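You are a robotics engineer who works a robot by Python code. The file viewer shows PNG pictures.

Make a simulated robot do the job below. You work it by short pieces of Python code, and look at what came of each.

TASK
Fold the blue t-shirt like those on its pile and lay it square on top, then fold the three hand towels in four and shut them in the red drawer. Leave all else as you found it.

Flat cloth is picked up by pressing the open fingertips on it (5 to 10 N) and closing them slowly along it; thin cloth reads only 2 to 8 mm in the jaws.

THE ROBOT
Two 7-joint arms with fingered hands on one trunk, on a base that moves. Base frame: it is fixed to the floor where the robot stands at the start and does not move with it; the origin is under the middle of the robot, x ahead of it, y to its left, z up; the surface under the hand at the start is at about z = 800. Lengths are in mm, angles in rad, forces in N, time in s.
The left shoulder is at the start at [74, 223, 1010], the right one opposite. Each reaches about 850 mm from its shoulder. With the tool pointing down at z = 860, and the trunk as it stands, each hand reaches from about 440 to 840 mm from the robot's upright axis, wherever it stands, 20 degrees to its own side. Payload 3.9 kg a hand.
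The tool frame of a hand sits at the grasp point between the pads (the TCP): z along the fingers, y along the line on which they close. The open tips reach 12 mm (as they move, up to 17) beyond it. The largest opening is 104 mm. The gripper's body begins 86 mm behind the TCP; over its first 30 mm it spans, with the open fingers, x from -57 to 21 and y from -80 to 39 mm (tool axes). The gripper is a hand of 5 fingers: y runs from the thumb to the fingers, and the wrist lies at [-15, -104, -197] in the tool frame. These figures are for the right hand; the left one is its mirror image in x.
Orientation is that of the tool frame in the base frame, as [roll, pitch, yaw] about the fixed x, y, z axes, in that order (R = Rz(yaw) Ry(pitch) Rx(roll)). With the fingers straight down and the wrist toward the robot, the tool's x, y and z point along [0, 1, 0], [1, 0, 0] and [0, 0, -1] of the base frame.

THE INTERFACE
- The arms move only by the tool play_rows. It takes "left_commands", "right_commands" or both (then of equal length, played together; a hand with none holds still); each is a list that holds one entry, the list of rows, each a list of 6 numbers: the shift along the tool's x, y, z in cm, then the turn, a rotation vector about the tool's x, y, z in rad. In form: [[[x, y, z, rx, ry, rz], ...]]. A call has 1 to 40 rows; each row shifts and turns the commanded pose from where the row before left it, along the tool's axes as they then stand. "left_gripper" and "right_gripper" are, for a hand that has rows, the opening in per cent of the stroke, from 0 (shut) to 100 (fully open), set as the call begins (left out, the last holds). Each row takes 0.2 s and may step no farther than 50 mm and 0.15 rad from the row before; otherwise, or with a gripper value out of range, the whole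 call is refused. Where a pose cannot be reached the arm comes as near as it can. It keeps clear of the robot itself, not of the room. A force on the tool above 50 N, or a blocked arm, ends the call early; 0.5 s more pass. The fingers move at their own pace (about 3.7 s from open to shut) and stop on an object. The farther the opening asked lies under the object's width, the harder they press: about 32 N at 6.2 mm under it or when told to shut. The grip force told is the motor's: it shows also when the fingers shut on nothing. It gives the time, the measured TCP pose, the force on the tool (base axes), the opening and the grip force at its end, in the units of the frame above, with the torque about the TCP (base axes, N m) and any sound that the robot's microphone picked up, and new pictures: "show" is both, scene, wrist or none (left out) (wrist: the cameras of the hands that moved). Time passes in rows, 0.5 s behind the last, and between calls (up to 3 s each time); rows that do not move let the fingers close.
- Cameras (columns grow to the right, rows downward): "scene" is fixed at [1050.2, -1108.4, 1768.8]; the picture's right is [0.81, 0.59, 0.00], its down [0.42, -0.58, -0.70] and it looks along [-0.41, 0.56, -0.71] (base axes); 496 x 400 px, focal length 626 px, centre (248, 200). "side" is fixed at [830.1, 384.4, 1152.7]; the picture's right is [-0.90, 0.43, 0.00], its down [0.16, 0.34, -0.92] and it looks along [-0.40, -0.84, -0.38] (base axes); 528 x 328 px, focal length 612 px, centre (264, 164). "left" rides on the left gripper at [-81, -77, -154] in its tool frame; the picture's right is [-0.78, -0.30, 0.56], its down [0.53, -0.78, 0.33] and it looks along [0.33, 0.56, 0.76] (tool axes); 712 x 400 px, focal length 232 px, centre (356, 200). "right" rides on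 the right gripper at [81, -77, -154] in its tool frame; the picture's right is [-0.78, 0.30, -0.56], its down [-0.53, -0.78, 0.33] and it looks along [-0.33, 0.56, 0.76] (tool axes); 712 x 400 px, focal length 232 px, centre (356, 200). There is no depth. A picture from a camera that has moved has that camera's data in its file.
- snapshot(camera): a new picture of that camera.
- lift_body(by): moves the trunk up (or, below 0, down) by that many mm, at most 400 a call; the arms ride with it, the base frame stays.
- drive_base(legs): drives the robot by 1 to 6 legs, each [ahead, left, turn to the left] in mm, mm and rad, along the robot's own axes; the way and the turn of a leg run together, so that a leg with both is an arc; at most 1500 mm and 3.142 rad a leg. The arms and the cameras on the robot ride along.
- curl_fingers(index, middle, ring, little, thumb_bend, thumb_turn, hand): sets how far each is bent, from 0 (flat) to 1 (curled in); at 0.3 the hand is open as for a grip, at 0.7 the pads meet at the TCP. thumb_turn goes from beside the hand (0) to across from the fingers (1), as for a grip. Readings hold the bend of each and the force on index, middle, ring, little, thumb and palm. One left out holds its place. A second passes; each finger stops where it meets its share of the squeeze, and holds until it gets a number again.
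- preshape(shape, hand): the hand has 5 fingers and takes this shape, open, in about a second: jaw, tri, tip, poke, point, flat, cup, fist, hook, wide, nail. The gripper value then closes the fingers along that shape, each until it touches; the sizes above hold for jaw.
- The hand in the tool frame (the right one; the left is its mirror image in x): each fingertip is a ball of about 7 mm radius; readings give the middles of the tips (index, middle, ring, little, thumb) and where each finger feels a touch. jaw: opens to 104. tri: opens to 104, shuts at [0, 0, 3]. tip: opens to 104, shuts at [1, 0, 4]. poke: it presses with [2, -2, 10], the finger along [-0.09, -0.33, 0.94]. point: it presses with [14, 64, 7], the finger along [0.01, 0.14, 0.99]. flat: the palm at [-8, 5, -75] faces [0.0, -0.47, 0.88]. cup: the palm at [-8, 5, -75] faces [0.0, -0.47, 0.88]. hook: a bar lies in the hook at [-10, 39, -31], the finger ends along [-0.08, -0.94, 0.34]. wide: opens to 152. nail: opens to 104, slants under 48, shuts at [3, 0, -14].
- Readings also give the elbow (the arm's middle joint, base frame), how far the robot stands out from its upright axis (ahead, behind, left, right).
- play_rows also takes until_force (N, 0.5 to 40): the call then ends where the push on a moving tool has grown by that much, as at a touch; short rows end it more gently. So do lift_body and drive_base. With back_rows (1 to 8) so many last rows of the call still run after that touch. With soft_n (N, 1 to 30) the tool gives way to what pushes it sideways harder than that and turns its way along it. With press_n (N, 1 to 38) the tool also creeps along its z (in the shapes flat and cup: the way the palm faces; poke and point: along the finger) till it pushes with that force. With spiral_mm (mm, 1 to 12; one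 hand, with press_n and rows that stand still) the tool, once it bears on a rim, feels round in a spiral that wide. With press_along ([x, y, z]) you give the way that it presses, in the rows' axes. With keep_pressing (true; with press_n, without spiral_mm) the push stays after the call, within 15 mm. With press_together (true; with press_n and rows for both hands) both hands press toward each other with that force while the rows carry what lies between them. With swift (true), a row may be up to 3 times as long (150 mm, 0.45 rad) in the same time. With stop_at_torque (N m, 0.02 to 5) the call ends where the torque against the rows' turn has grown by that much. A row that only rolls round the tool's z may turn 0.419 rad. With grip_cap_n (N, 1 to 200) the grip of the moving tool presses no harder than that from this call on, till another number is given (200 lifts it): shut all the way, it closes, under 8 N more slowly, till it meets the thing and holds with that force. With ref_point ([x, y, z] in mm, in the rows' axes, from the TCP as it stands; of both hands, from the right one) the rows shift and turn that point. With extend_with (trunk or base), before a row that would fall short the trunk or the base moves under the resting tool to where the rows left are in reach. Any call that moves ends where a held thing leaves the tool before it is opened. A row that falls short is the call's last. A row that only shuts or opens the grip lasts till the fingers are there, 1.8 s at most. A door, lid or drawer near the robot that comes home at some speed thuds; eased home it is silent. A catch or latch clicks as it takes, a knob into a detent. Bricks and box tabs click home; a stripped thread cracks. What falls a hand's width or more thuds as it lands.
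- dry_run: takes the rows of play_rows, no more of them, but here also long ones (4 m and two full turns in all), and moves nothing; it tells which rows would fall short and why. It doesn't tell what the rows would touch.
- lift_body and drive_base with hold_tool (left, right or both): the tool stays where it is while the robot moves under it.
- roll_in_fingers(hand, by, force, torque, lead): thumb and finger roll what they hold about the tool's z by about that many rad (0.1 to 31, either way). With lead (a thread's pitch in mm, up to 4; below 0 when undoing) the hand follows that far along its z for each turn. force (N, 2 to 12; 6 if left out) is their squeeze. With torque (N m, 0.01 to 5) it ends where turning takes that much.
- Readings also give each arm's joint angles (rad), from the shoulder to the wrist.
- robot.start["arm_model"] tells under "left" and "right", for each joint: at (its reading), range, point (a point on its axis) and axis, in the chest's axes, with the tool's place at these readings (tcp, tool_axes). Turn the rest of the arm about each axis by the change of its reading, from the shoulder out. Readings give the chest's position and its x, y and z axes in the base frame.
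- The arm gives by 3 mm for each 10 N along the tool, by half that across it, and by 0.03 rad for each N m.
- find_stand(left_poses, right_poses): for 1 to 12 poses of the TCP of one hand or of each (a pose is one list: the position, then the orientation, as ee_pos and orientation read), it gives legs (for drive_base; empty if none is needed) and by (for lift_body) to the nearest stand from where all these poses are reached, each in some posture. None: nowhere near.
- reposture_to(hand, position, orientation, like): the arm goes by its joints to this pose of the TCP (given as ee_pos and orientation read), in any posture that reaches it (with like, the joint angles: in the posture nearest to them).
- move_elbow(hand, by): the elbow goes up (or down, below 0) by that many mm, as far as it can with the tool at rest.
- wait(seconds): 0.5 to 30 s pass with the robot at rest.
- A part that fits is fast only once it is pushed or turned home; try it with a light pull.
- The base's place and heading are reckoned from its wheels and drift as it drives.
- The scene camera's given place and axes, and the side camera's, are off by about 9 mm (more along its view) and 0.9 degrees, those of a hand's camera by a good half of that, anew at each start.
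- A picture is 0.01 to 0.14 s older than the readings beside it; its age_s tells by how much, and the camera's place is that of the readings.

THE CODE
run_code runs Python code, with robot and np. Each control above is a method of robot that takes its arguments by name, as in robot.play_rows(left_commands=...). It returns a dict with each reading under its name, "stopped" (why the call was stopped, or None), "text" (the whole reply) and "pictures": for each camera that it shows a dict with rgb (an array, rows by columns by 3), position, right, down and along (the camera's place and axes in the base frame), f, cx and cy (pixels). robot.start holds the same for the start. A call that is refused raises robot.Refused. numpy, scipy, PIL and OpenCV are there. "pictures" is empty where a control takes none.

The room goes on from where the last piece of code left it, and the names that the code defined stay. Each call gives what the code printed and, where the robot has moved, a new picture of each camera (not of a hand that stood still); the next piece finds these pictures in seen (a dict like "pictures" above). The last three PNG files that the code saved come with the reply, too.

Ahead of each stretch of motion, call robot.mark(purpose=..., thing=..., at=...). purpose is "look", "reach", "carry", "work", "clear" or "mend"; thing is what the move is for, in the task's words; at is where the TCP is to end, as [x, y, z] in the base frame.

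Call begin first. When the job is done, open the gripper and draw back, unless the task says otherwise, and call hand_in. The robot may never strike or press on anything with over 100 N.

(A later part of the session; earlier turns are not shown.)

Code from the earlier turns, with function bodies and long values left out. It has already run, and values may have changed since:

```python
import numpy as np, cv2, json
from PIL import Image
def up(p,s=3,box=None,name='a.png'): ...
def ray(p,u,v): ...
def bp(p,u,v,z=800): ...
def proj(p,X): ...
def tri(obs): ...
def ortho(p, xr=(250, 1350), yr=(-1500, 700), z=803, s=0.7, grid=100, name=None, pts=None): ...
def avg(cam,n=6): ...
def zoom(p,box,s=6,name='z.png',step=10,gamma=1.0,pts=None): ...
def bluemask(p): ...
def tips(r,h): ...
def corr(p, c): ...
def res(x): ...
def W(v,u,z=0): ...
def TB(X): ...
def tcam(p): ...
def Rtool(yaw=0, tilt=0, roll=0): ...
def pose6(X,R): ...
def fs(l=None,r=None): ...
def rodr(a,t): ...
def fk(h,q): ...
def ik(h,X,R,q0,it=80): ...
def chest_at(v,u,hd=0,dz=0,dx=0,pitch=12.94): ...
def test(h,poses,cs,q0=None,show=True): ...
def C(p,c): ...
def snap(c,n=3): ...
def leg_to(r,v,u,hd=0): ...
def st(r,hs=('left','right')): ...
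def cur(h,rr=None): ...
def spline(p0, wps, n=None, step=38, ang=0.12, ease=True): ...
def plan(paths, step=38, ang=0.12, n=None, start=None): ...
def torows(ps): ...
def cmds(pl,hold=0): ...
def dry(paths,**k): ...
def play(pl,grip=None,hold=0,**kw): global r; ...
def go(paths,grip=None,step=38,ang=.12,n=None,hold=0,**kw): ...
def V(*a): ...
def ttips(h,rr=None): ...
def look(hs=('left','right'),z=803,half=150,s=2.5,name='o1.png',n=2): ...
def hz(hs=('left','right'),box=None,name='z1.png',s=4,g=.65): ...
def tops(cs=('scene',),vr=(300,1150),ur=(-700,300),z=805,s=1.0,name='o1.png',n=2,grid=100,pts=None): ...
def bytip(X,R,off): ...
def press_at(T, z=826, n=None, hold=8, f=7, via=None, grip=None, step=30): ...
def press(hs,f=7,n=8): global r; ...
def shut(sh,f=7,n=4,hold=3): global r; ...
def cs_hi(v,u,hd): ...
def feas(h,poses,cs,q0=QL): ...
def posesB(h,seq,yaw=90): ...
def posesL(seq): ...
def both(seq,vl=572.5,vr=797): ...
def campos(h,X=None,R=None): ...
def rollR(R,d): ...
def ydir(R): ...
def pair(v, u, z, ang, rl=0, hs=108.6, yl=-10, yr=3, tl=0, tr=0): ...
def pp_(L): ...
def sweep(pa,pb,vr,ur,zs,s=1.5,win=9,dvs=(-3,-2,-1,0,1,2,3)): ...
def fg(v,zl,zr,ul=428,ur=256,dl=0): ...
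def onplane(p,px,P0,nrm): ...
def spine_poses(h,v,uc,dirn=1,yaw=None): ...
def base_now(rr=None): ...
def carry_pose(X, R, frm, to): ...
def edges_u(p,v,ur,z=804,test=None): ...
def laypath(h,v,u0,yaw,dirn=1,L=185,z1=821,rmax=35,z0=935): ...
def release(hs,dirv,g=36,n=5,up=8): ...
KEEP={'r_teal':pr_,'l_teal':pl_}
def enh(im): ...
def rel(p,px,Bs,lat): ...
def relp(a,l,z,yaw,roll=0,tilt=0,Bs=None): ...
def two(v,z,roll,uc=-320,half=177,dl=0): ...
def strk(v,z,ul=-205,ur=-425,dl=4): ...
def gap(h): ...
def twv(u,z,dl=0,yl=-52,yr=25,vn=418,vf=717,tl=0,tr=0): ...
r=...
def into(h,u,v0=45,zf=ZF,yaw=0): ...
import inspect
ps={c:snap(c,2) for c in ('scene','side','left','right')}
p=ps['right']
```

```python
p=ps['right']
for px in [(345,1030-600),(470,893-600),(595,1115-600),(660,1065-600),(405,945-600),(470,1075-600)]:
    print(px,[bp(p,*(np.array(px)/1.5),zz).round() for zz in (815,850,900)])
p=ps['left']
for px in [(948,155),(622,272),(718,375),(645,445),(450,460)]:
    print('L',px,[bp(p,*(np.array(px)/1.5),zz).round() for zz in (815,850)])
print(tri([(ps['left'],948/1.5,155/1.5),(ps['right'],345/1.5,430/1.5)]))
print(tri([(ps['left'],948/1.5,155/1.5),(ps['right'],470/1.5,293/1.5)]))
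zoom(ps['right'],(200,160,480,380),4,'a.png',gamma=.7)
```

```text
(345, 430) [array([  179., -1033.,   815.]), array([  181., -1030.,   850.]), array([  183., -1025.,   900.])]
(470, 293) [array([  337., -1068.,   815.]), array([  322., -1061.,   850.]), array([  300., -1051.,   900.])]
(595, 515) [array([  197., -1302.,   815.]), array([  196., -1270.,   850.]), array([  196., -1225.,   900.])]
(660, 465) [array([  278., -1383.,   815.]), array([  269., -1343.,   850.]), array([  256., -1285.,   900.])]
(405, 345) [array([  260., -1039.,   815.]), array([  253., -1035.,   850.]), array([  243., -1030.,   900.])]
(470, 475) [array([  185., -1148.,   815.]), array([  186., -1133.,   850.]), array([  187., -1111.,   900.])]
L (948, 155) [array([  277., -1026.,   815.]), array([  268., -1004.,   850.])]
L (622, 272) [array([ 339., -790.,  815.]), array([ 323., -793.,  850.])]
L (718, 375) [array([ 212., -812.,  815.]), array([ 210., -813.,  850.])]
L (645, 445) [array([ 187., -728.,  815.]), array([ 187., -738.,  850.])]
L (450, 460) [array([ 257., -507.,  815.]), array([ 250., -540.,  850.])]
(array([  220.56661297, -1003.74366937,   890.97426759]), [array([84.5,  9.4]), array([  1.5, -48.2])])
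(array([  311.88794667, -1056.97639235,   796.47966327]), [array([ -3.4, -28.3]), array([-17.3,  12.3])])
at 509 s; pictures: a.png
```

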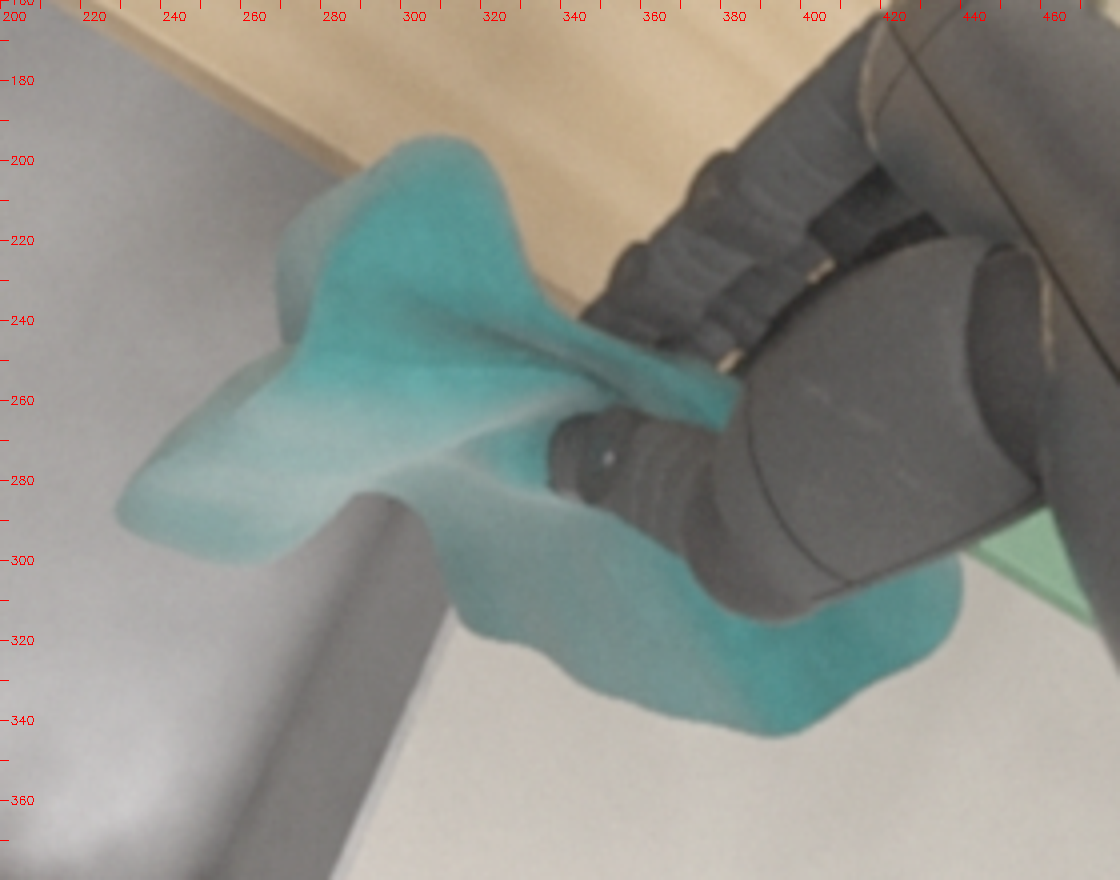

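```python
P={'left':into('left',-752,v0=52)[1:5],'right':into('right',-1068,v0=52)[1:5]}
q=dry(P,step=30)
if 'every row' in q['text']:
    robot.mark(purpose='carry',thing='hand towels into the red drawer',at=W(212,-752,644).round().tolist())
    go(P,step=26)
ps={c:snap(c,2) for c in ('scene','left','right')}
zoom(ps['scene'],(0,150,200,400),4,'a.png',gamma=.7)
Image.fromarray((255*(np.vstack([ps['left']['rgb'],ps['right']['rgb']])/255.)**.7).astype('uint8')).resize((1068,1200),Image.BICUBIC).save('b.png')
```

```text
16 rows: every row is in reach
left fingertips at the last pose, as now bent (base frame): [[237.0, -735.0, 697.0], [235.0, -718.0, 696.0], [235.0, -702.0, 698.0], [275.0, -682.0, 686.0], [219.0, -731.0, 708.0]]
right fingertips at the last pose, as now bent (base frame): [[275.0, -1036.0, 697.0], [279.0, -1054.0, 695.0], [283.0, -1069.0, 697.0], [293.0, -1084.0, 709.0], [257.0, -1043.0, 709.0]]
t 513.5 stopped None base [-150. -773.] -0.3 chest [-177. -774. 1227.]
  left tcp [ 146.1 -753.3  697.9] F [-0.5  1.8 -1.4] w 0.0 g 32.1 ff [0.0, 0.1, 0.1, 0.0, 0.0, 0.0] q [0.89, 0.35, -1.71, 1.61, 0.79, -1.25, 1.45] elb [ 105. -458. 1025.]
  right tcp [  146.7 -1068.8   698.8] F [-0.8  0.8  0.3] w 0.0 g 32.0 ff [0.1, 0.0, 0.0, 0.0, 0.1, 0.1] q [0.79, 1.02, -1.56, 1.74, 0.9, -0.96, 0.93] elb [   -9. -1266.  1093.]
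  > left joints allow a turn about the tool's z of: [2.269, -1.745]
  > right joints allow a turn about the tool's z of: [2.967, -2.269]
at 514 s; pictures: scene, right, left, side, a.png, b.png
```

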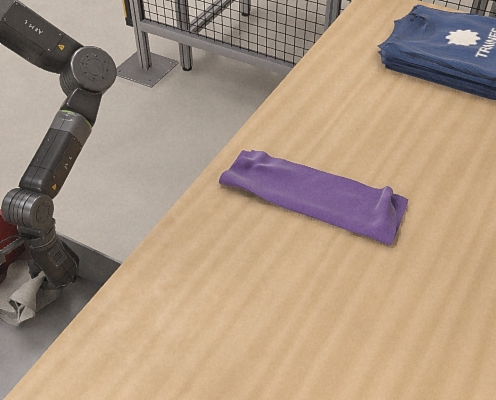

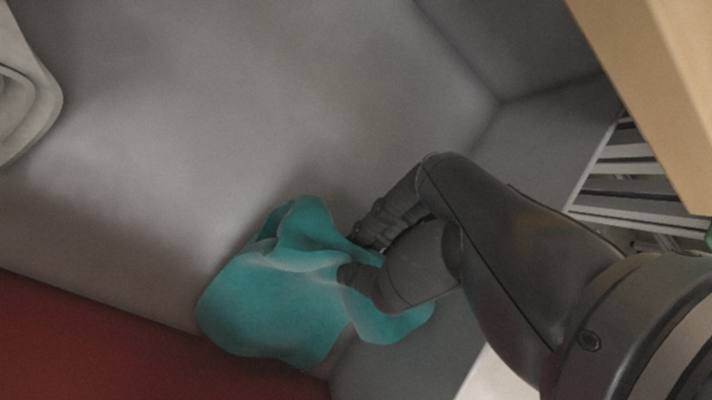

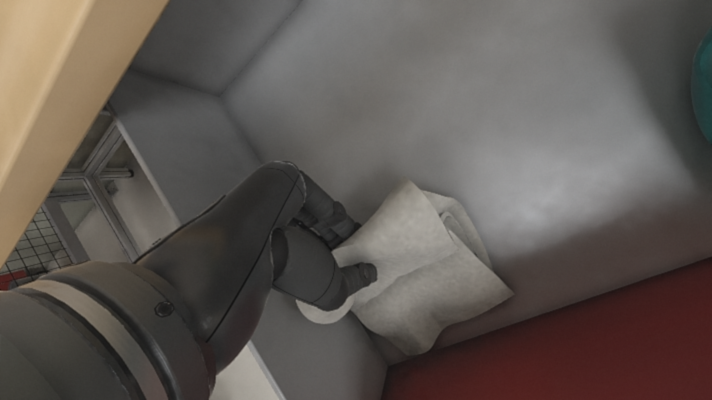

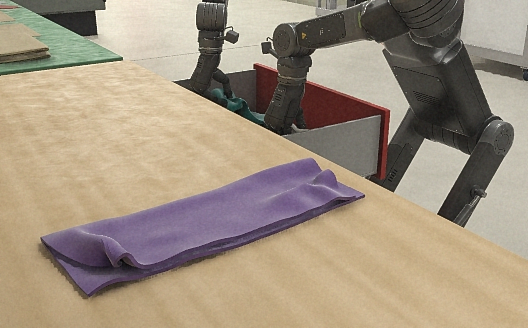

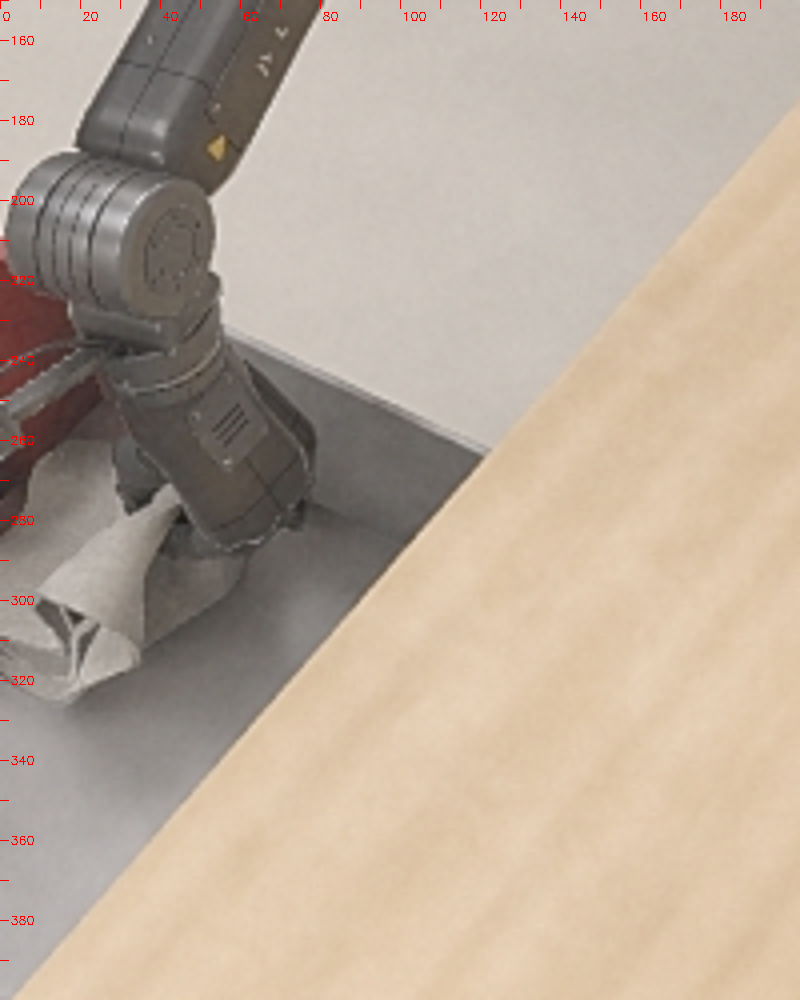

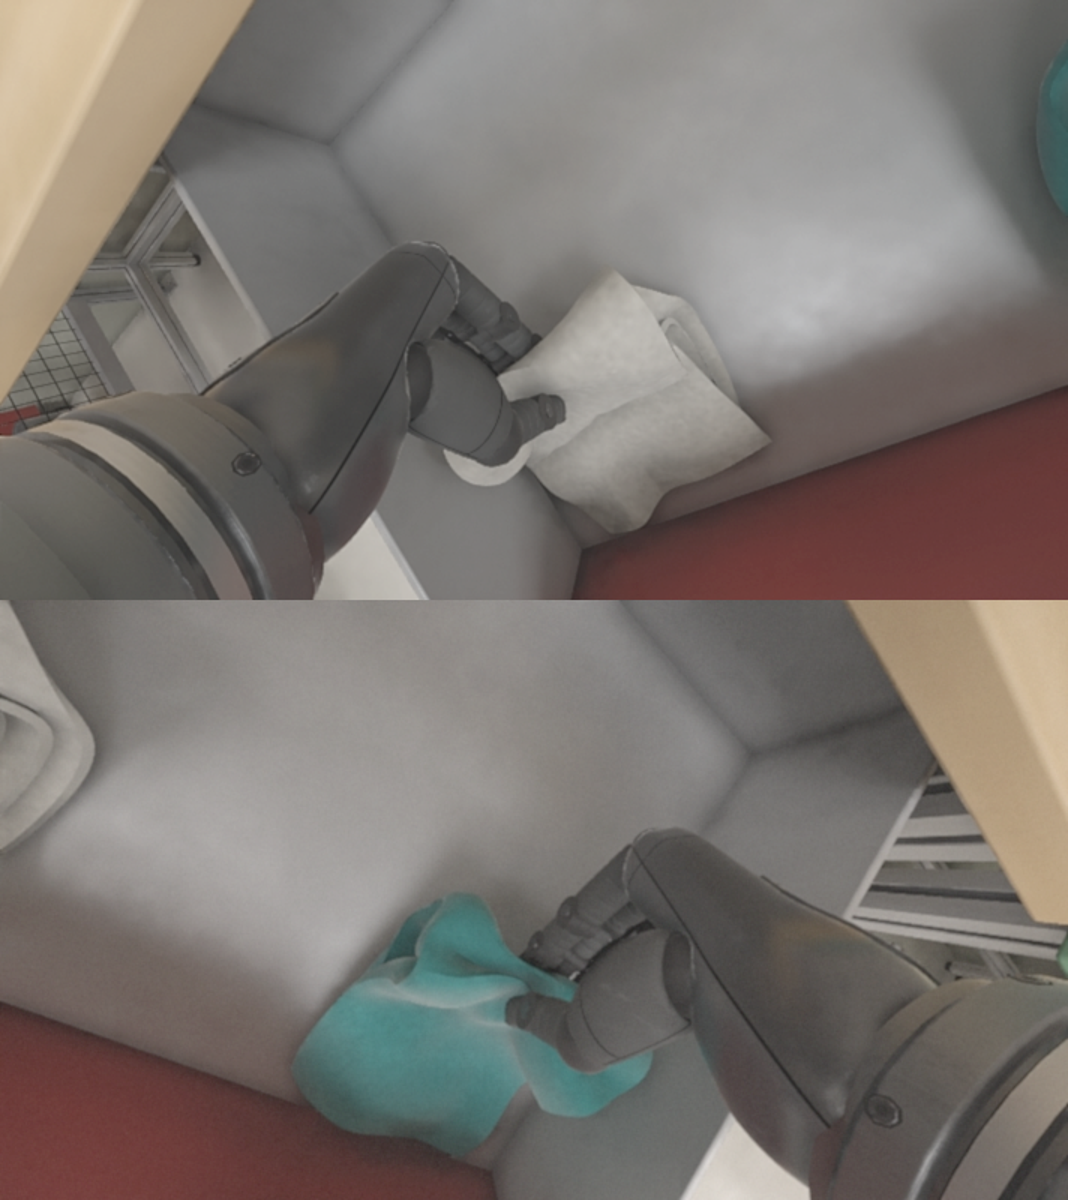

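```python
pl_,pr_=ps['left'],ps['right']
for p,px,uw in [(pl_,(330,145),-663),(pl_,(582,547),-663),(pr_,(750,152),-1172),(pr_,(495,570),-1172)]:
    print(px,onplane(p,np.array(px)/1.5,V(0,uw,0),V(0,1,0)).round(),onplane(p,np.array(px)/1.5,V(-9,0,0),V(1,0,0)).round(),bp(p,*(np.array(px)/1.5),618).round())
for p,px in [(pl_,(1068,385)),(pl_,(800,475)),(pr_,(0,400)),(pr_,(250,485))]:
    print(px,onplane(p,np.array(px)/1.5,V(-9,0,0),V(1,0,0)).round())
for p,px in [(pl_,(770,438)),(pl_,(630,530)),(pr_,(295,470)),(pr_,(460,555)),(pr_,(340,530))]:
    print(px,bp(p,*(np.array(px)/1.5),635).round())
KEEP['lay1']=ps
```

```text
(330, 145) [ 398. -663.  621.] [  -9. -962. 1062.] [ 400. -661.  618.]
(582, 547) [  -9. -663.  623.] [  -9. -663.  624.] [ -13. -660.  618.]
(750, 152) [  402. -1172.   622.] [  -9. -852. 1056.] [  405. -1175.   618.]
(495, 570) [  -17. -1172.   625.] [   -9. -1164.   636.] [  -22. -1177.   618.]
(1068, 385) [  -9. -963.  632.]
(800, 475) [  -9. -833.  629.]
(0, 400) [  -9. -864.  633.]
(250, 485) [  -9. -982.  633.]
(770, 438) [  23. -831.  635.]
(630, 530) [  -1. -714.  635.]
(295, 470) [  10. -999.  635.]
(460, 555) [   -7. -1131.   635.]
(340, 530) [  -17. -1044.   635.]
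at 514 s; pictures: none, as the robot has not moved
```

```python
P={h:[(V(185,u,668),Rtool(0,0,34)),(V(215,u,649),Rtool(0,0,35))] for h,u in (('left',-752),('right',-1068))}
robot.mark(purpose='carry',thing='hand towels into the red drawer',at=W(215,-752,649).round().tolist())
go(P,step=12,until_force=9)
ps={c:snap(c,2) for c in ('scene','left','right')}
zoom(ps['scene'],(0,180,160,380),5,'a.png',gamma=.7)
Image.fromarray((255*(np.vstack([ps['left']['rgb'],ps['right']['rgb']])/255.)**.7).astype('uint8')).resize((1068,1200),Image.BICUBIC).save('b.png')
```

```text
t 517.4 stopped None base [-150. -773.] -0.3 chest [-176. -774. 1228.]
  left tcp [ 215.8 -751.9  648.7] F [-1.1  1.8 -1.2] w 0.0 g 32.1 ff [0.0, 0.0, 0.1, 0.0, 0.0, 0.0] q [0.87, 0.21, -1.66, 1.14, 0.94, -1.09, 1.13] elb [ 110. -504. 1015.]
  right tcp [  215.5 -1067.9   648.6] F [-0.8  0.5  0.2] w 0.0 g 32.2 ff [0.1, 0.0, 0.0, 0.0, 0.0, 0.0] q [0.83, 0.77, -1.56, 1.28, 1.11, -0.91, 0.66] elb [   41. -1211.  1057.]
  > left joints allow a turn about the tool's z of: [1.396, -1.047]
  > right joints allow a turn about the tool's z of: [1.745, -1.222]
at 517 s; pictures: scene, right, left, side, a.png, b.png
```

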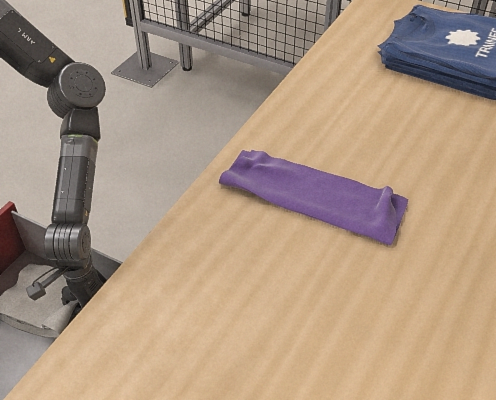

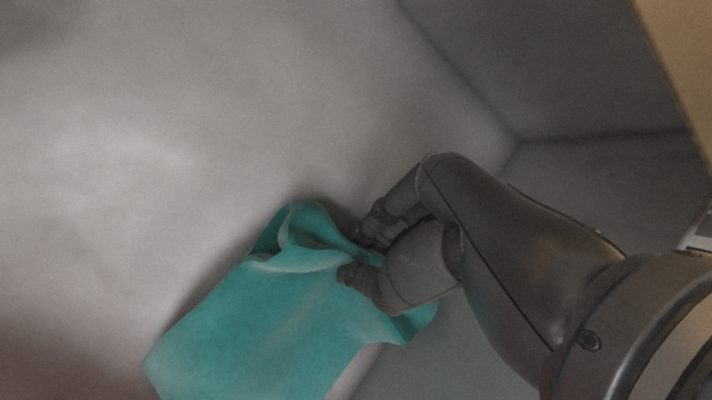

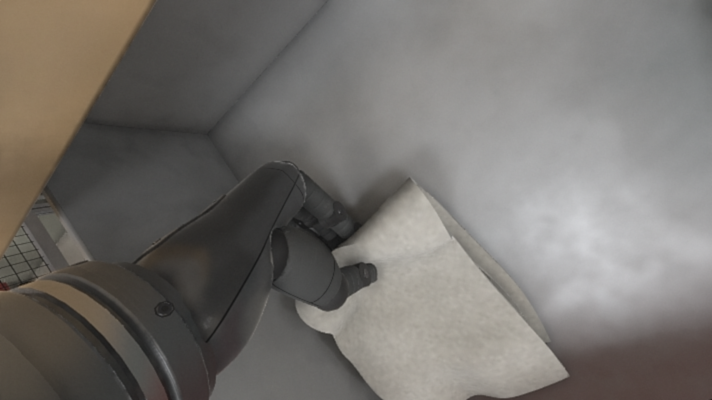

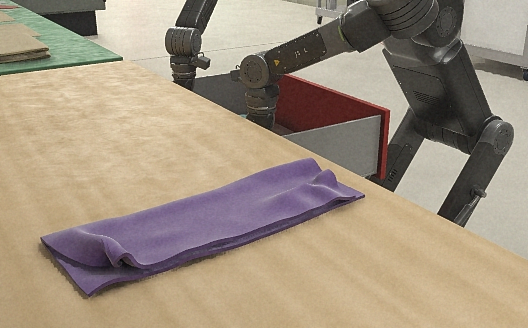

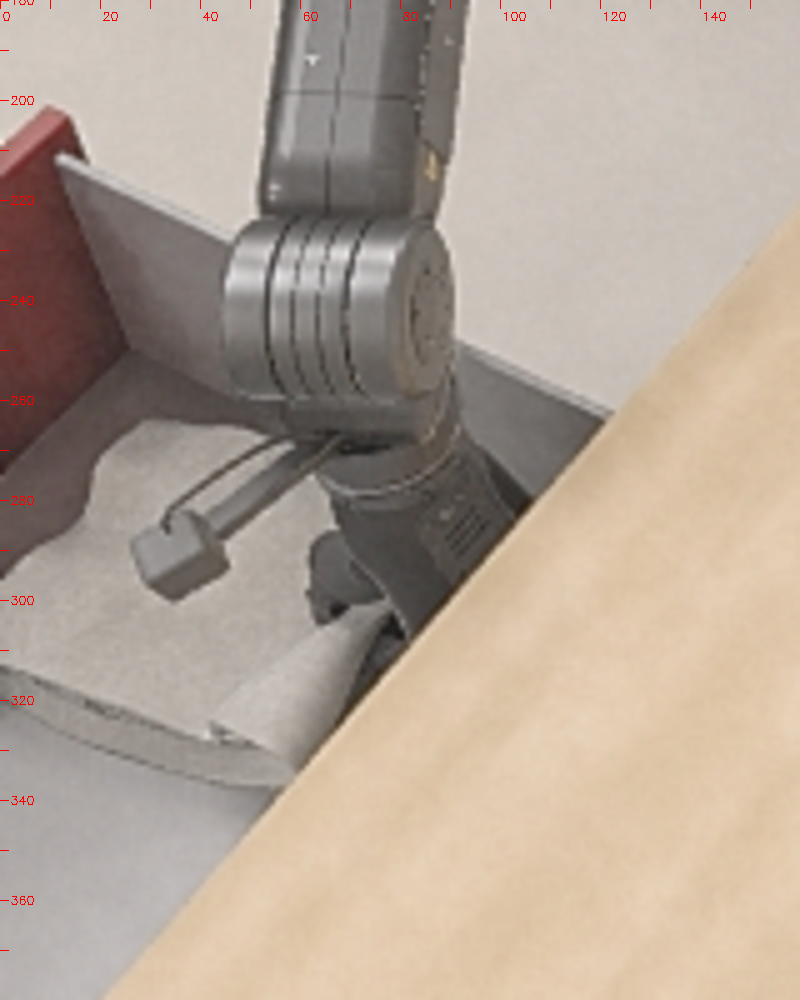

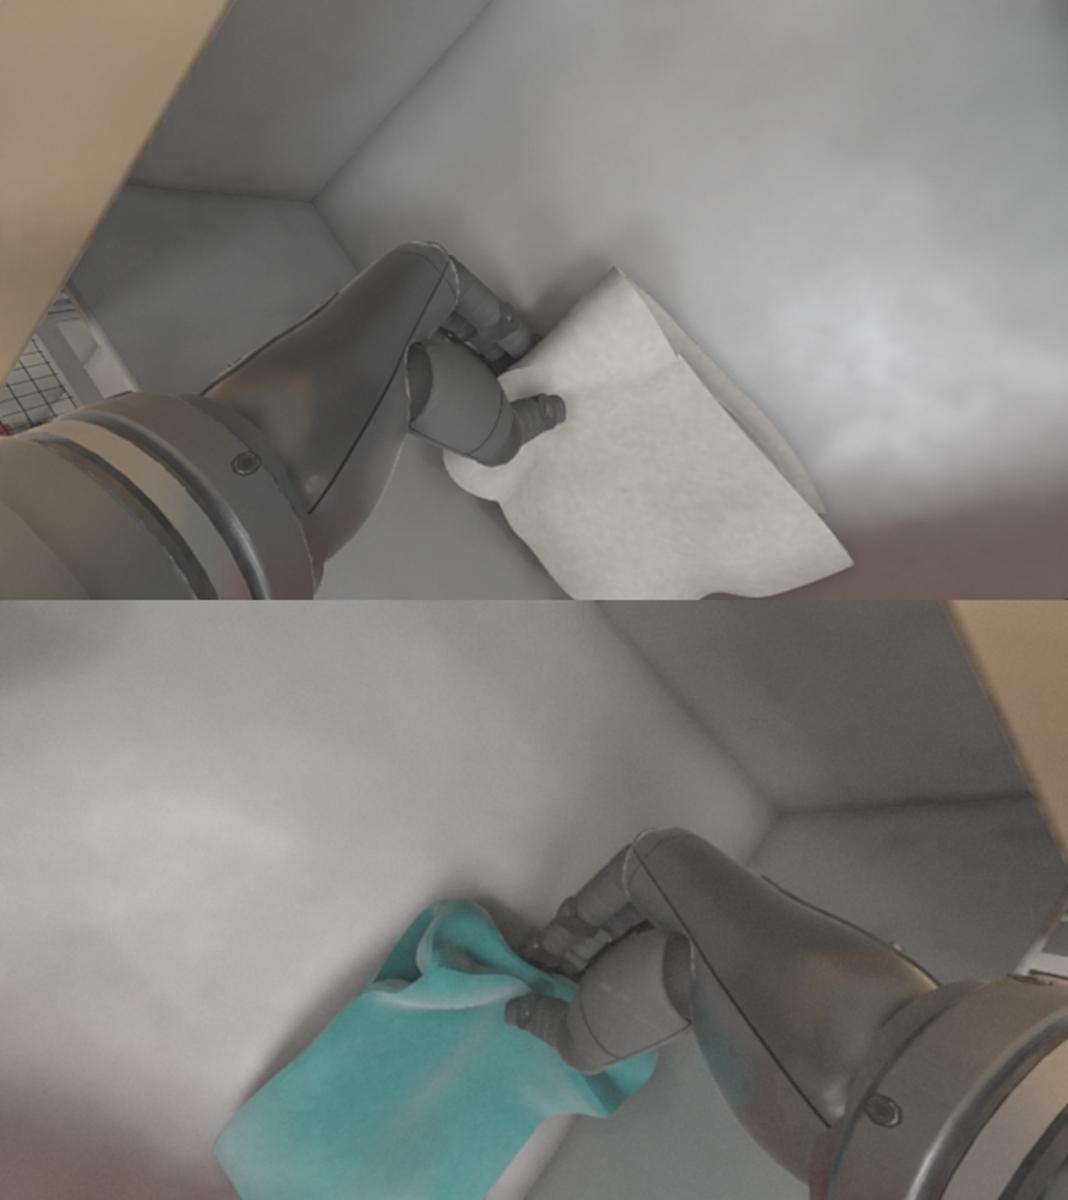

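```python
P={h:[(V(217,u,657),Rtool(0,0,24)),(V(219,u,664),Rtool(0,0,12))] for h,u in (('left',-752),('right',-1068))}
robot.mark(purpose='clear',thing='hand towels in the red drawer',at=W(219,-752,664).round().tolist())
go(P,grip=100,n=14,hold=1)
ps={c:snap(c,2) for c in ('scene','left','right')}
zoom(ps['scene'],(0,180,160,380),5,'a.png',gamma=.7)
Image.fromarray((255*(np.vstack([ps['left']['rgb'],ps['right']['rgb']])/255.)**.7).astype('uint8')).resize((1068,1200),Image.BICUBIC).save('b.png')
print(ttips('left').round(),ttips('right').round())
```

```text
t 520.6 stopped None base [-150. -773.] -0.3 chest [-177. -774. 1227.]
  left tcp [ 217.7 -751.5  663.5] F [-0.3  0.7 -0.3] w 94.8 g 0.0 ff [0.0, 0.1, 0.1, 0.1, 0.0, 0.0] q [0.84, 0.31, -1.75, 1.48, 0.37, -1.14, 1.6] elb [  97. -469. 1010.]
  right tcp [  218.3 -1067.3   664.5] F [-0.3  0.4  0.1] w 95.7 g 0.1 ff [0.0, 0.0, 0.1, 0.0, 0.1, 0.1] q [0.66, 0.95, -1.5, 1.62, 0.42, -0.72, 1.2] elb [  -15. -1252.  1064.]
  > left joints allow a turn about the tool's z of: [1.047, -1.571]
  > right joints allow a turn about the tool's z of: [2.967, -0.524]
[[ 273. -757.  648.]
 [ 275. -741.  648.]
 [ 277. -724.  651.]
 [ 277. -709.  670.]
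 [ 160. -752.  675.]] [[  276. -1061.   650.]
 [  275. -1079.   649.]
 [  278. -1095.   652.]
 [  275. -1109.   671.]
 [  160. -1068.   675.]]
at 525 s; pictures: scene, right, left, side, a.png, b.png
```

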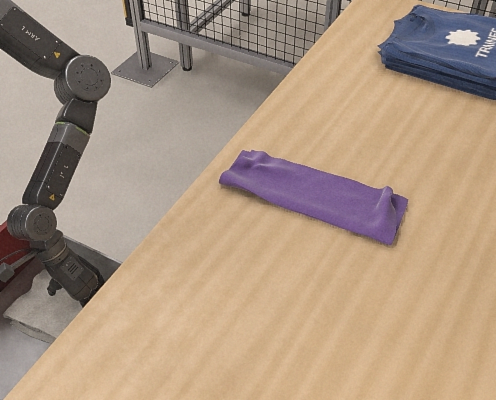

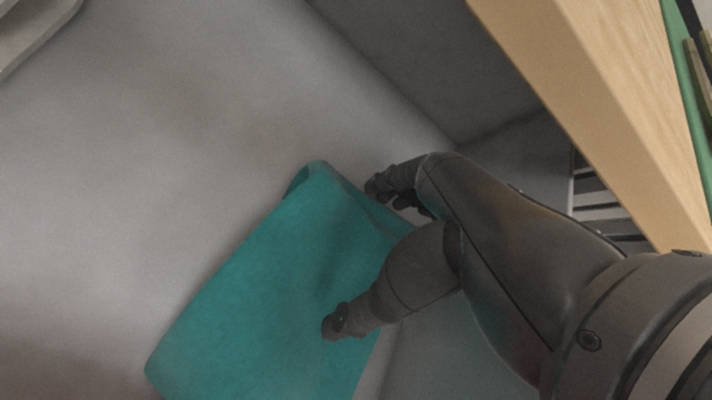

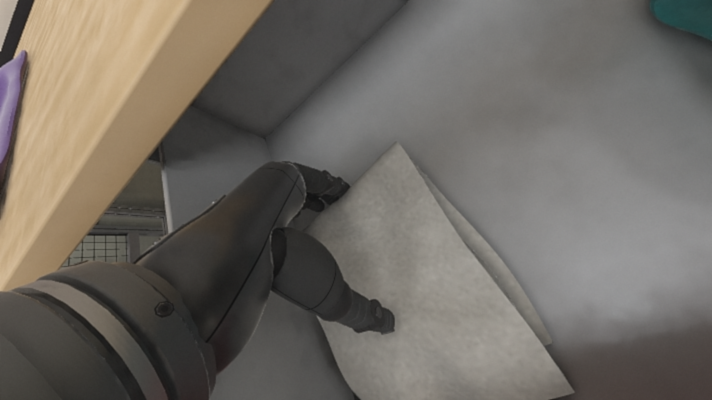

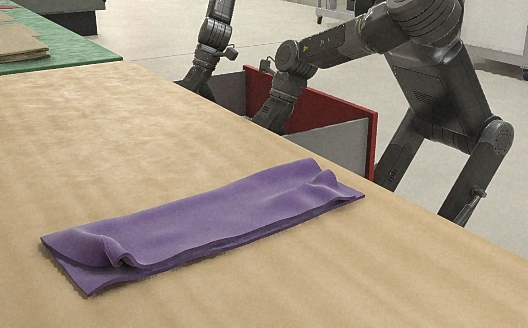

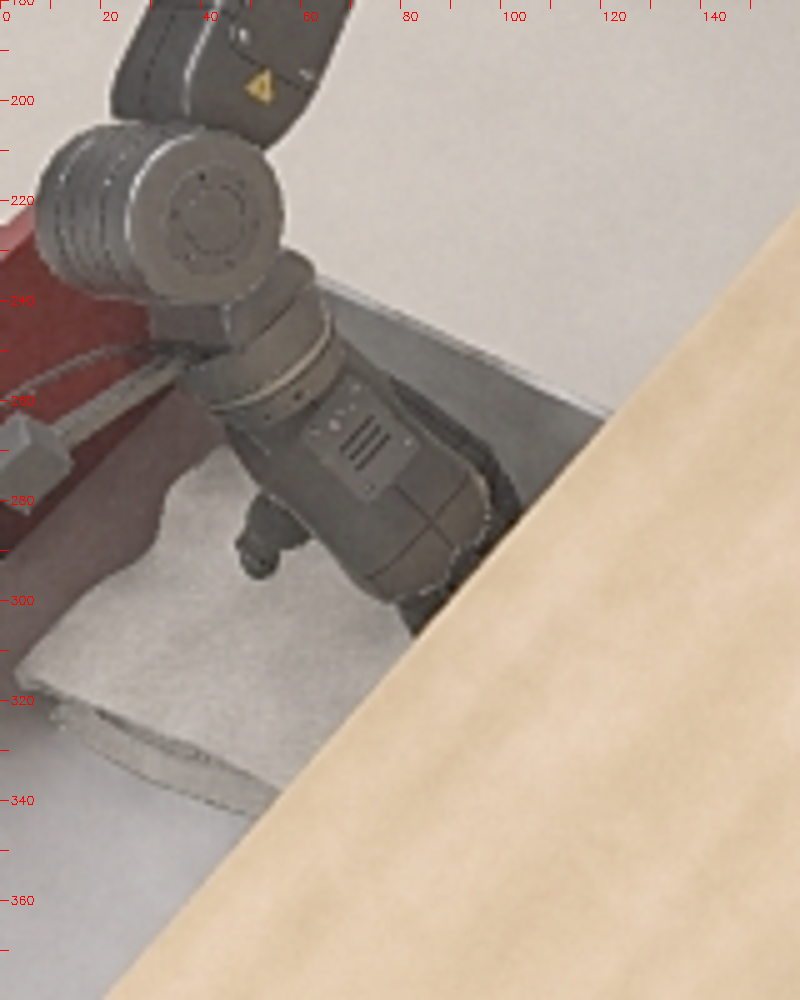

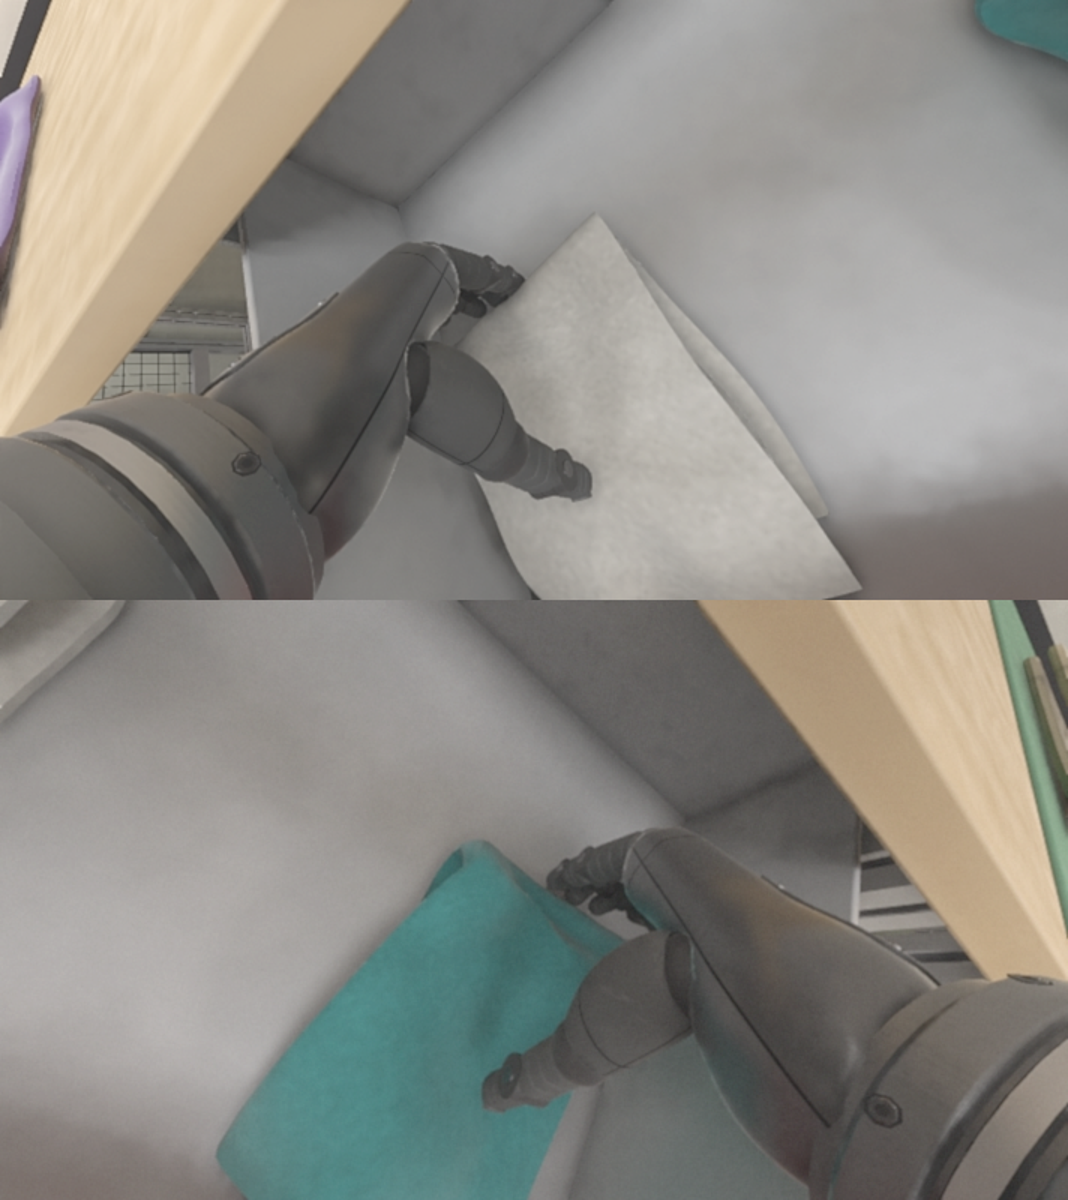

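```python
print([l for l in r['text'].split('\n') if 'stands' in l])
o=tops(('scene','side'),(300,850),(-520,-150),z=810,s=1.8,name='o1.png',grid=50)
Rp=Rtool(2,0,-1)
q=dry({'left':[(V(219,-752,760),Rtool(0,0,8)),(V(230,-700,900),Rtool(0,0,3)),(V(566,-332,900),Rp),(V(566,-332,815),Rp)]})
```

```text
['stands out: [450.0, 340.0, 370.0, 550.0]']
25 rows: left hand would fall short: row 20, 21, 22, 23, 24, 25 (row 20: the arm is stretched; short by 9.0 mm and 0.0 rad; the last pose is in reach with the trunk moved by -200.0 mm; with extend_with the robot looks for a place from which the rows are in reach)
left fingertips at the last pose, as now bent (base frame): [[663.0, -255.0, 812.0], [662.0, -238.0, 811.0], [660.0, -222.0, 815.0], [653.0, -207.0, 833.0], [547.0, -268.0, 812.0]]
at 531 s; pictures: scene, side, o1.png
```

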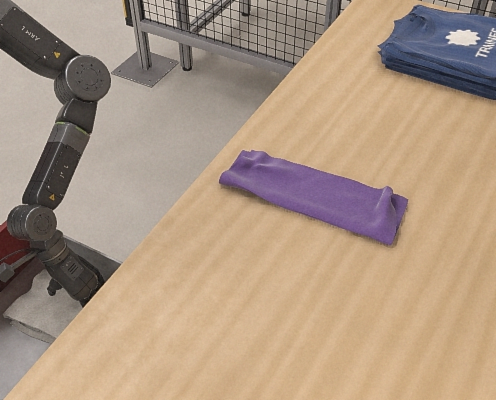

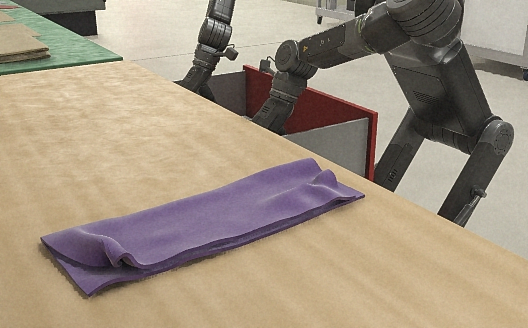

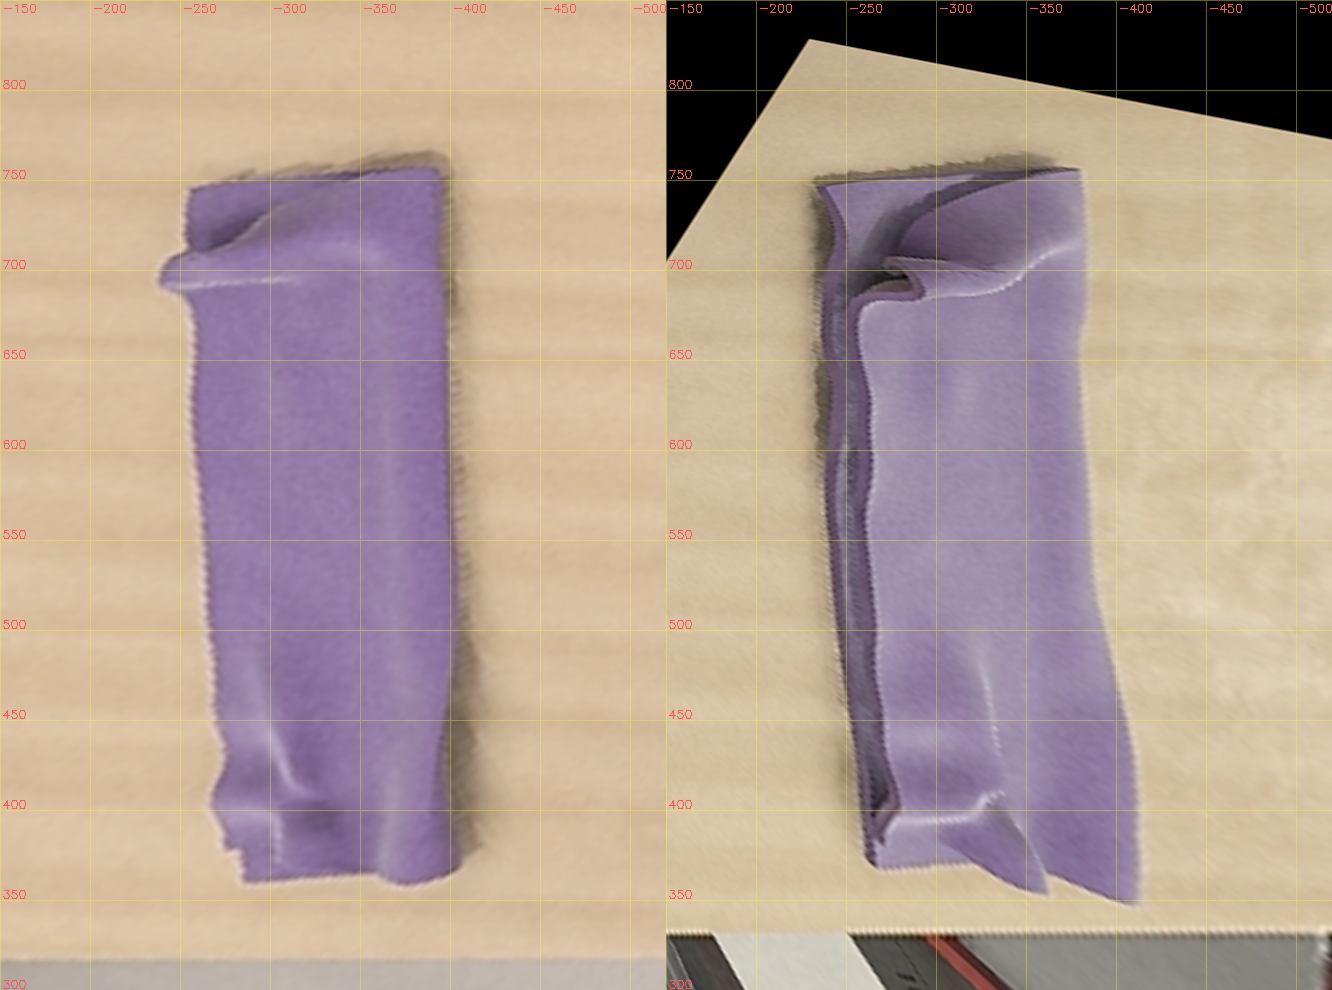

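```python
Rp=Rtool(3.5,0,-1)
qL=np.array(r['left_joint angles']);qR=np.array(r['right_joint angles'])
pin=[(V(400,-450,950),Rtool(2,0,0)),(V(562,-328,880),Rp),(V(562,-328,812),Rp),(V(562,-328,1000),Rp)]
for b in [(-150,-773,0),(-150,-650,0),(-150,-600,0),(-150,-550,0),(-130,-650,0),(-130,-600,0),(-110,-600,0),(-110,-550,0),(-130,-650,-10),(-130,-700,-15)]:
    w,qs,el=feas('left',pin,cs_hi(*b),qL);print('pin',b,round(w,1),qs[2].round(2))
lay=into('left',-915,v0=52,zf=623)
for b in [(-150,-773,0),(-150,-850,0),(-150,-900,0),(-200,-773,0),(-200,-850,0),(-200,-900,0),(-250,-773,0),(-250,-850,0),(-150,-773,-15),(-200,-773,-15),(-200,-700,-25),(-250,-700,-15)]:
    w,qs,el=feas('left',lay,cs_hi(*b),qL);print('lay',b,round(w,1),qs[2].round(2),el[2].round(),el[-1].round())
q=dry({'left':[(V(219,-752,760),Rtool(0,0,8)),(V(230,-800,950),Rtool(0,0,3))]+lay[1:]})
```

```text
pin (-150, -773, 0) 72.4 [ 1.17  0.38 -1.4   0.06  1.88 -0.6  -0.5 ]
pin (-150, -650, 0) 36.3 [ 1.22  0.18 -1.41  0.06  1.59 -0.56 -0.18]
pin (-150, -600, 0) 0.3 [ 1.21  0.19 -1.4   0.21  1.3  -0.58  0.14]
pin (-150, -550, 0) 0.2 [ 1.21  0.16 -1.44  0.32  1.14 -0.61  0.38]
pin (-130, -650, 0) 0.2 [ 1.2   0.42 -1.5   0.53  1.28 -0.58  0.29]
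pin (-130, -600, 0) 0.0 [ 1.2   0.39 -1.51  0.62  1.11 -0.62  0.51]
pin (-110, -600, 0) 0.3 [ 1.19  0.49 -1.55  0.82  1.   -0.65  0.68]
pin (-110, -550, 0) 0.3 [ 1.19  0.42 -1.53  0.85  0.89 -0.71  0.8 ]
pin (-130, -650, -10) 0.3 [ 1.18  0.79 -1.58  0.9   1.11 -0.57  0.65]
pin (-130, -700, -15) 0.3 [ 1.15  0.98 -1.61  0.93  1.25 -0.49  0.54]
lay (-150, -773, 0) 6.2 [ 0.92 -0.13 -1.71  1.77  0.67 -1.74  1.88] [ 117. -610. 1025.] [  81. -686. 1022.]
lay (-150, -850, 0) 0.2 [ 0.94  0.1  -1.74  2.02  0.65 -1.75  1.91] [ 125. -613. 1026.] [ 110. -668. 1012.]
lay (-150, -900, 0) 0.2 [ 0.95  0.26 -1.76  2.15  0.63 -1.73  1.9 ] [ 122. -612. 1033.] [ 116. -667. 1016.]
lay (-200, -773, 0) 38.8 [ 0.98 -0.1  -1.67  1.67  0.72 -1.66  1.78] [  80. -601. 1040.] [  42. -686. 1034.]
lay (-200, -850, 0) 0.3 [ 1.    0.13 -1.69  1.92  0.71 -1.66  1.8 ] [  86. -602. 1043.] [  57. -719. 1026.]
lay (-200, -900, 0) 0.2 [ 1.01  0.29 -1.7   2.05  0.69 -1.64  1.79] [  81. -602. 1049.] [  70. -704. 1022.]
lay (-250, -773, 0) 75.2 [ 1.03 -0.09 -1.63  1.55  0.76 -1.58  1.66] [  40. -597. 1055.] [   3. -686. 1047.]
lay (-250, -850, 0) 45.1 [ 1.05  0.15 -1.65  1.8   0.76 -1.57  1.68] [  45. -598. 1058.] [  -0. -763. 1044.]
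lay (-150, -773, -15) 0.3 [ 0.91  0.05 -1.66  1.89  0.67 -1.8   2.06] [ 168. -631. 1021.] [ 153. -647. 1009.]
lay (-200, -773, -15) 0.2 [ 0.97  0.1  -1.62  1.82  0.72 -1.72  1.96] [ 134. -616. 1037.] [  99. -682. 1022.]
lay (-200, -700, -25) 0.3 [ 0.98  0.04 -1.55  1.66  0.73 -1.73  2.01] [ 150. -622. 1039.] [  92. -696. 1035.]
lay (-250, -700, -15) 81.3 [ 1.03 -0.07 -1.57  1.45  0.77 -1.61  1.79] [  78. -601. 1056.] [  39. -644. 1036.]
25 rows: left hand would fall short: row 25 (row 25: the arm would meet the robot's body; short by 18.0 mm and 0.017 rad; the last pose is in reach with the trunk moved by -100.0 mm; with extend_with the robot looks for a place from which the rows are in reach)
left fingertips at the last pose, as now bent (base frame): [[376.0, -881.0, 614.0], [375.0, -865.0, 613.0], [376.0, -848.0, 616.0], [381.0, -831.0, 633.0], [282.0, -887.0, 683.0]]
at 533 s; pictures: scene, side
```

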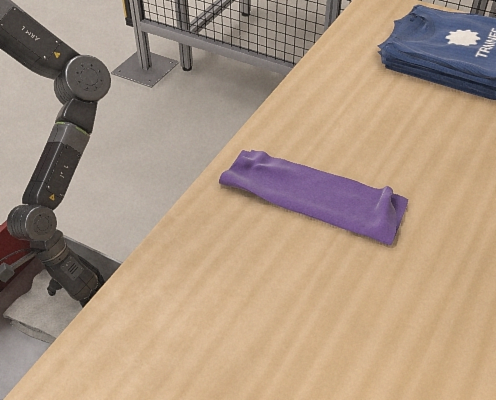

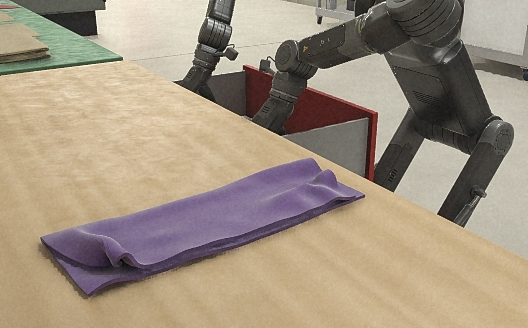

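```python
p=o['side']
zoom(p,(330,0,528,250),4,'a.png',gamma=.7)
for px in [(440,207),(460,172),(482,130),(412,105),(425,132),(385,50),(400,60)]:
    print(px,[onplane(p,px,V(0,uu,0),V(0,1,0)).round() for uu in (-650,-700)])
print([onplane(p,px,V(0,-655,0),V(0,1,0)).round() for px in [(378,113),(373,180)]])
```

```text
(440, 207) [array([-246., -650.,  471.]), array([-306., -700.,  434.])]
(460, 172) [array([-305., -650.,  553.]), array([-369., -700.,  521.])]
(482, 130) [array([-368., -650.,  652.]), array([-435., -700.,  625.])]
(412, 105) [array([-112., -650.,  759.]), array([-165., -700.,  738.])]
(425, 132) [array([-163., -650.,  686.]), array([-219., -700.,  661.])]
(385, 50) [array([ -18., -650.,  892.]), array([ -66., -700.,  878.])]
(400, 60) [array([ -63., -650.,  866.]), array([-114., -700.,  850.])]
[array([ -16., -655.,  755.]), array([ -15., -655.,  598.])]
at 533 s; pictures: a.png
```

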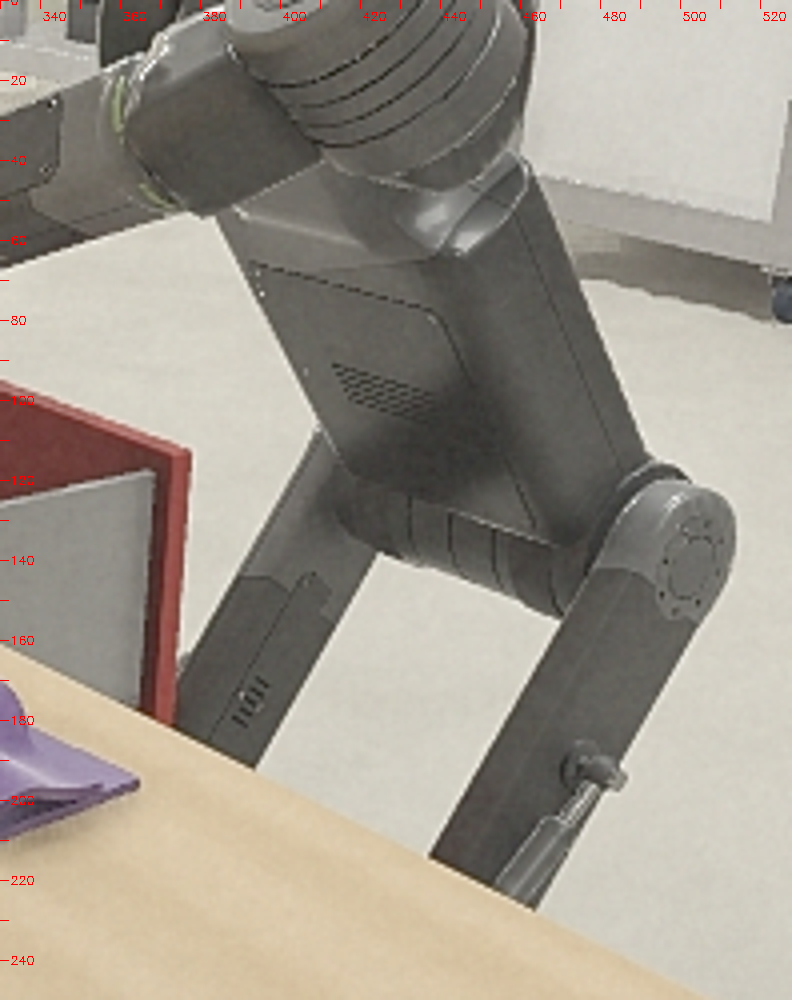

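```python
P={'left':[(V(219,-752,700),Rtool(0,0,10)),(V(200,-752,800),Rtool(0,0,6)),(V(200,-745,870),Rtool(0,0,4))],
   'right':[(V(219,-1068,700),Rtool(0,0,10)),(V(200,-1068,800),Rtool(0,0,4)),(V(170,-1068,880),Rtool(0,0,0))]}
q=dry(P)
robot.mark(purpose='clear',thing='hand towels in the red drawer',at=W(200,-745,870).round().tolist())
go(P,step=34)
ps={c:snap(c,2) for c in ('scene','left','right')}
KEEP['lay2']=ps
ims=[ortho(ps[c],(-60,420),(-1220,-620),640,1.3,50) for c in ('left','right')]
Image.fromarray((255*(np.vstack(ims)/255.)**.7).astype('uint8')).save('b.png')
zoom(ps['scene'],(0,180,160,380),5,'a.png',gamma=.7)
```

```text
7 rows: every row is in reach
left fingertips at the last pose, as now bent (base frame): [[350.0, -712.0, 863.0], [349.0, -695.0, 862.0], [349.0, -679.0, 866.0], [344.0, -664.0, 884.0], [234.0, -721.0, 873.0]]
right fingertips at the last pose, as now bent (base frame): [[361.0, -1025.0, 878.0], [363.0, -1042.0, 876.0], [366.0, -1058.0, 880.0], [364.0, -1074.0, 899.0], [244.0, -1046.0, 879.0]]
t 538.3 stopped None base [-150. -773.] -0.3 chest [-178. -774. 1228.]
  left tcp [ 199.9 -744.4  870.7] F [-0.4  0.1 -0.1] w 94.8 g 0.0 ff [0.1, 0.1, 0.0, 0.0, 0.1, 0.0] q [1.09, 0.46, -1.63, 2.14, 0.48, -1.64, 1.68] elb [ 132. -426. 1084.]
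  right tcp [  170.5 -1068.    879.9] F [-0.5  0.8  0.3] w 95.7 g 0.0 ff [0.0, 0.0, 0.0, 0.0, 0.1, 0.0] q [0.74, 1.43, -1.35, 2.39, 0.37, -1.0, 1.32] elb [  -94. -1318.  1182.]
  > left joints allow a turn about the tool's z of: [1.396, -1.396]
  > right joints allow a turn about the tool's z of: [1.745, -0.524]
at 543 s; pictures: scene, right, left, side, b.png, a.png
```

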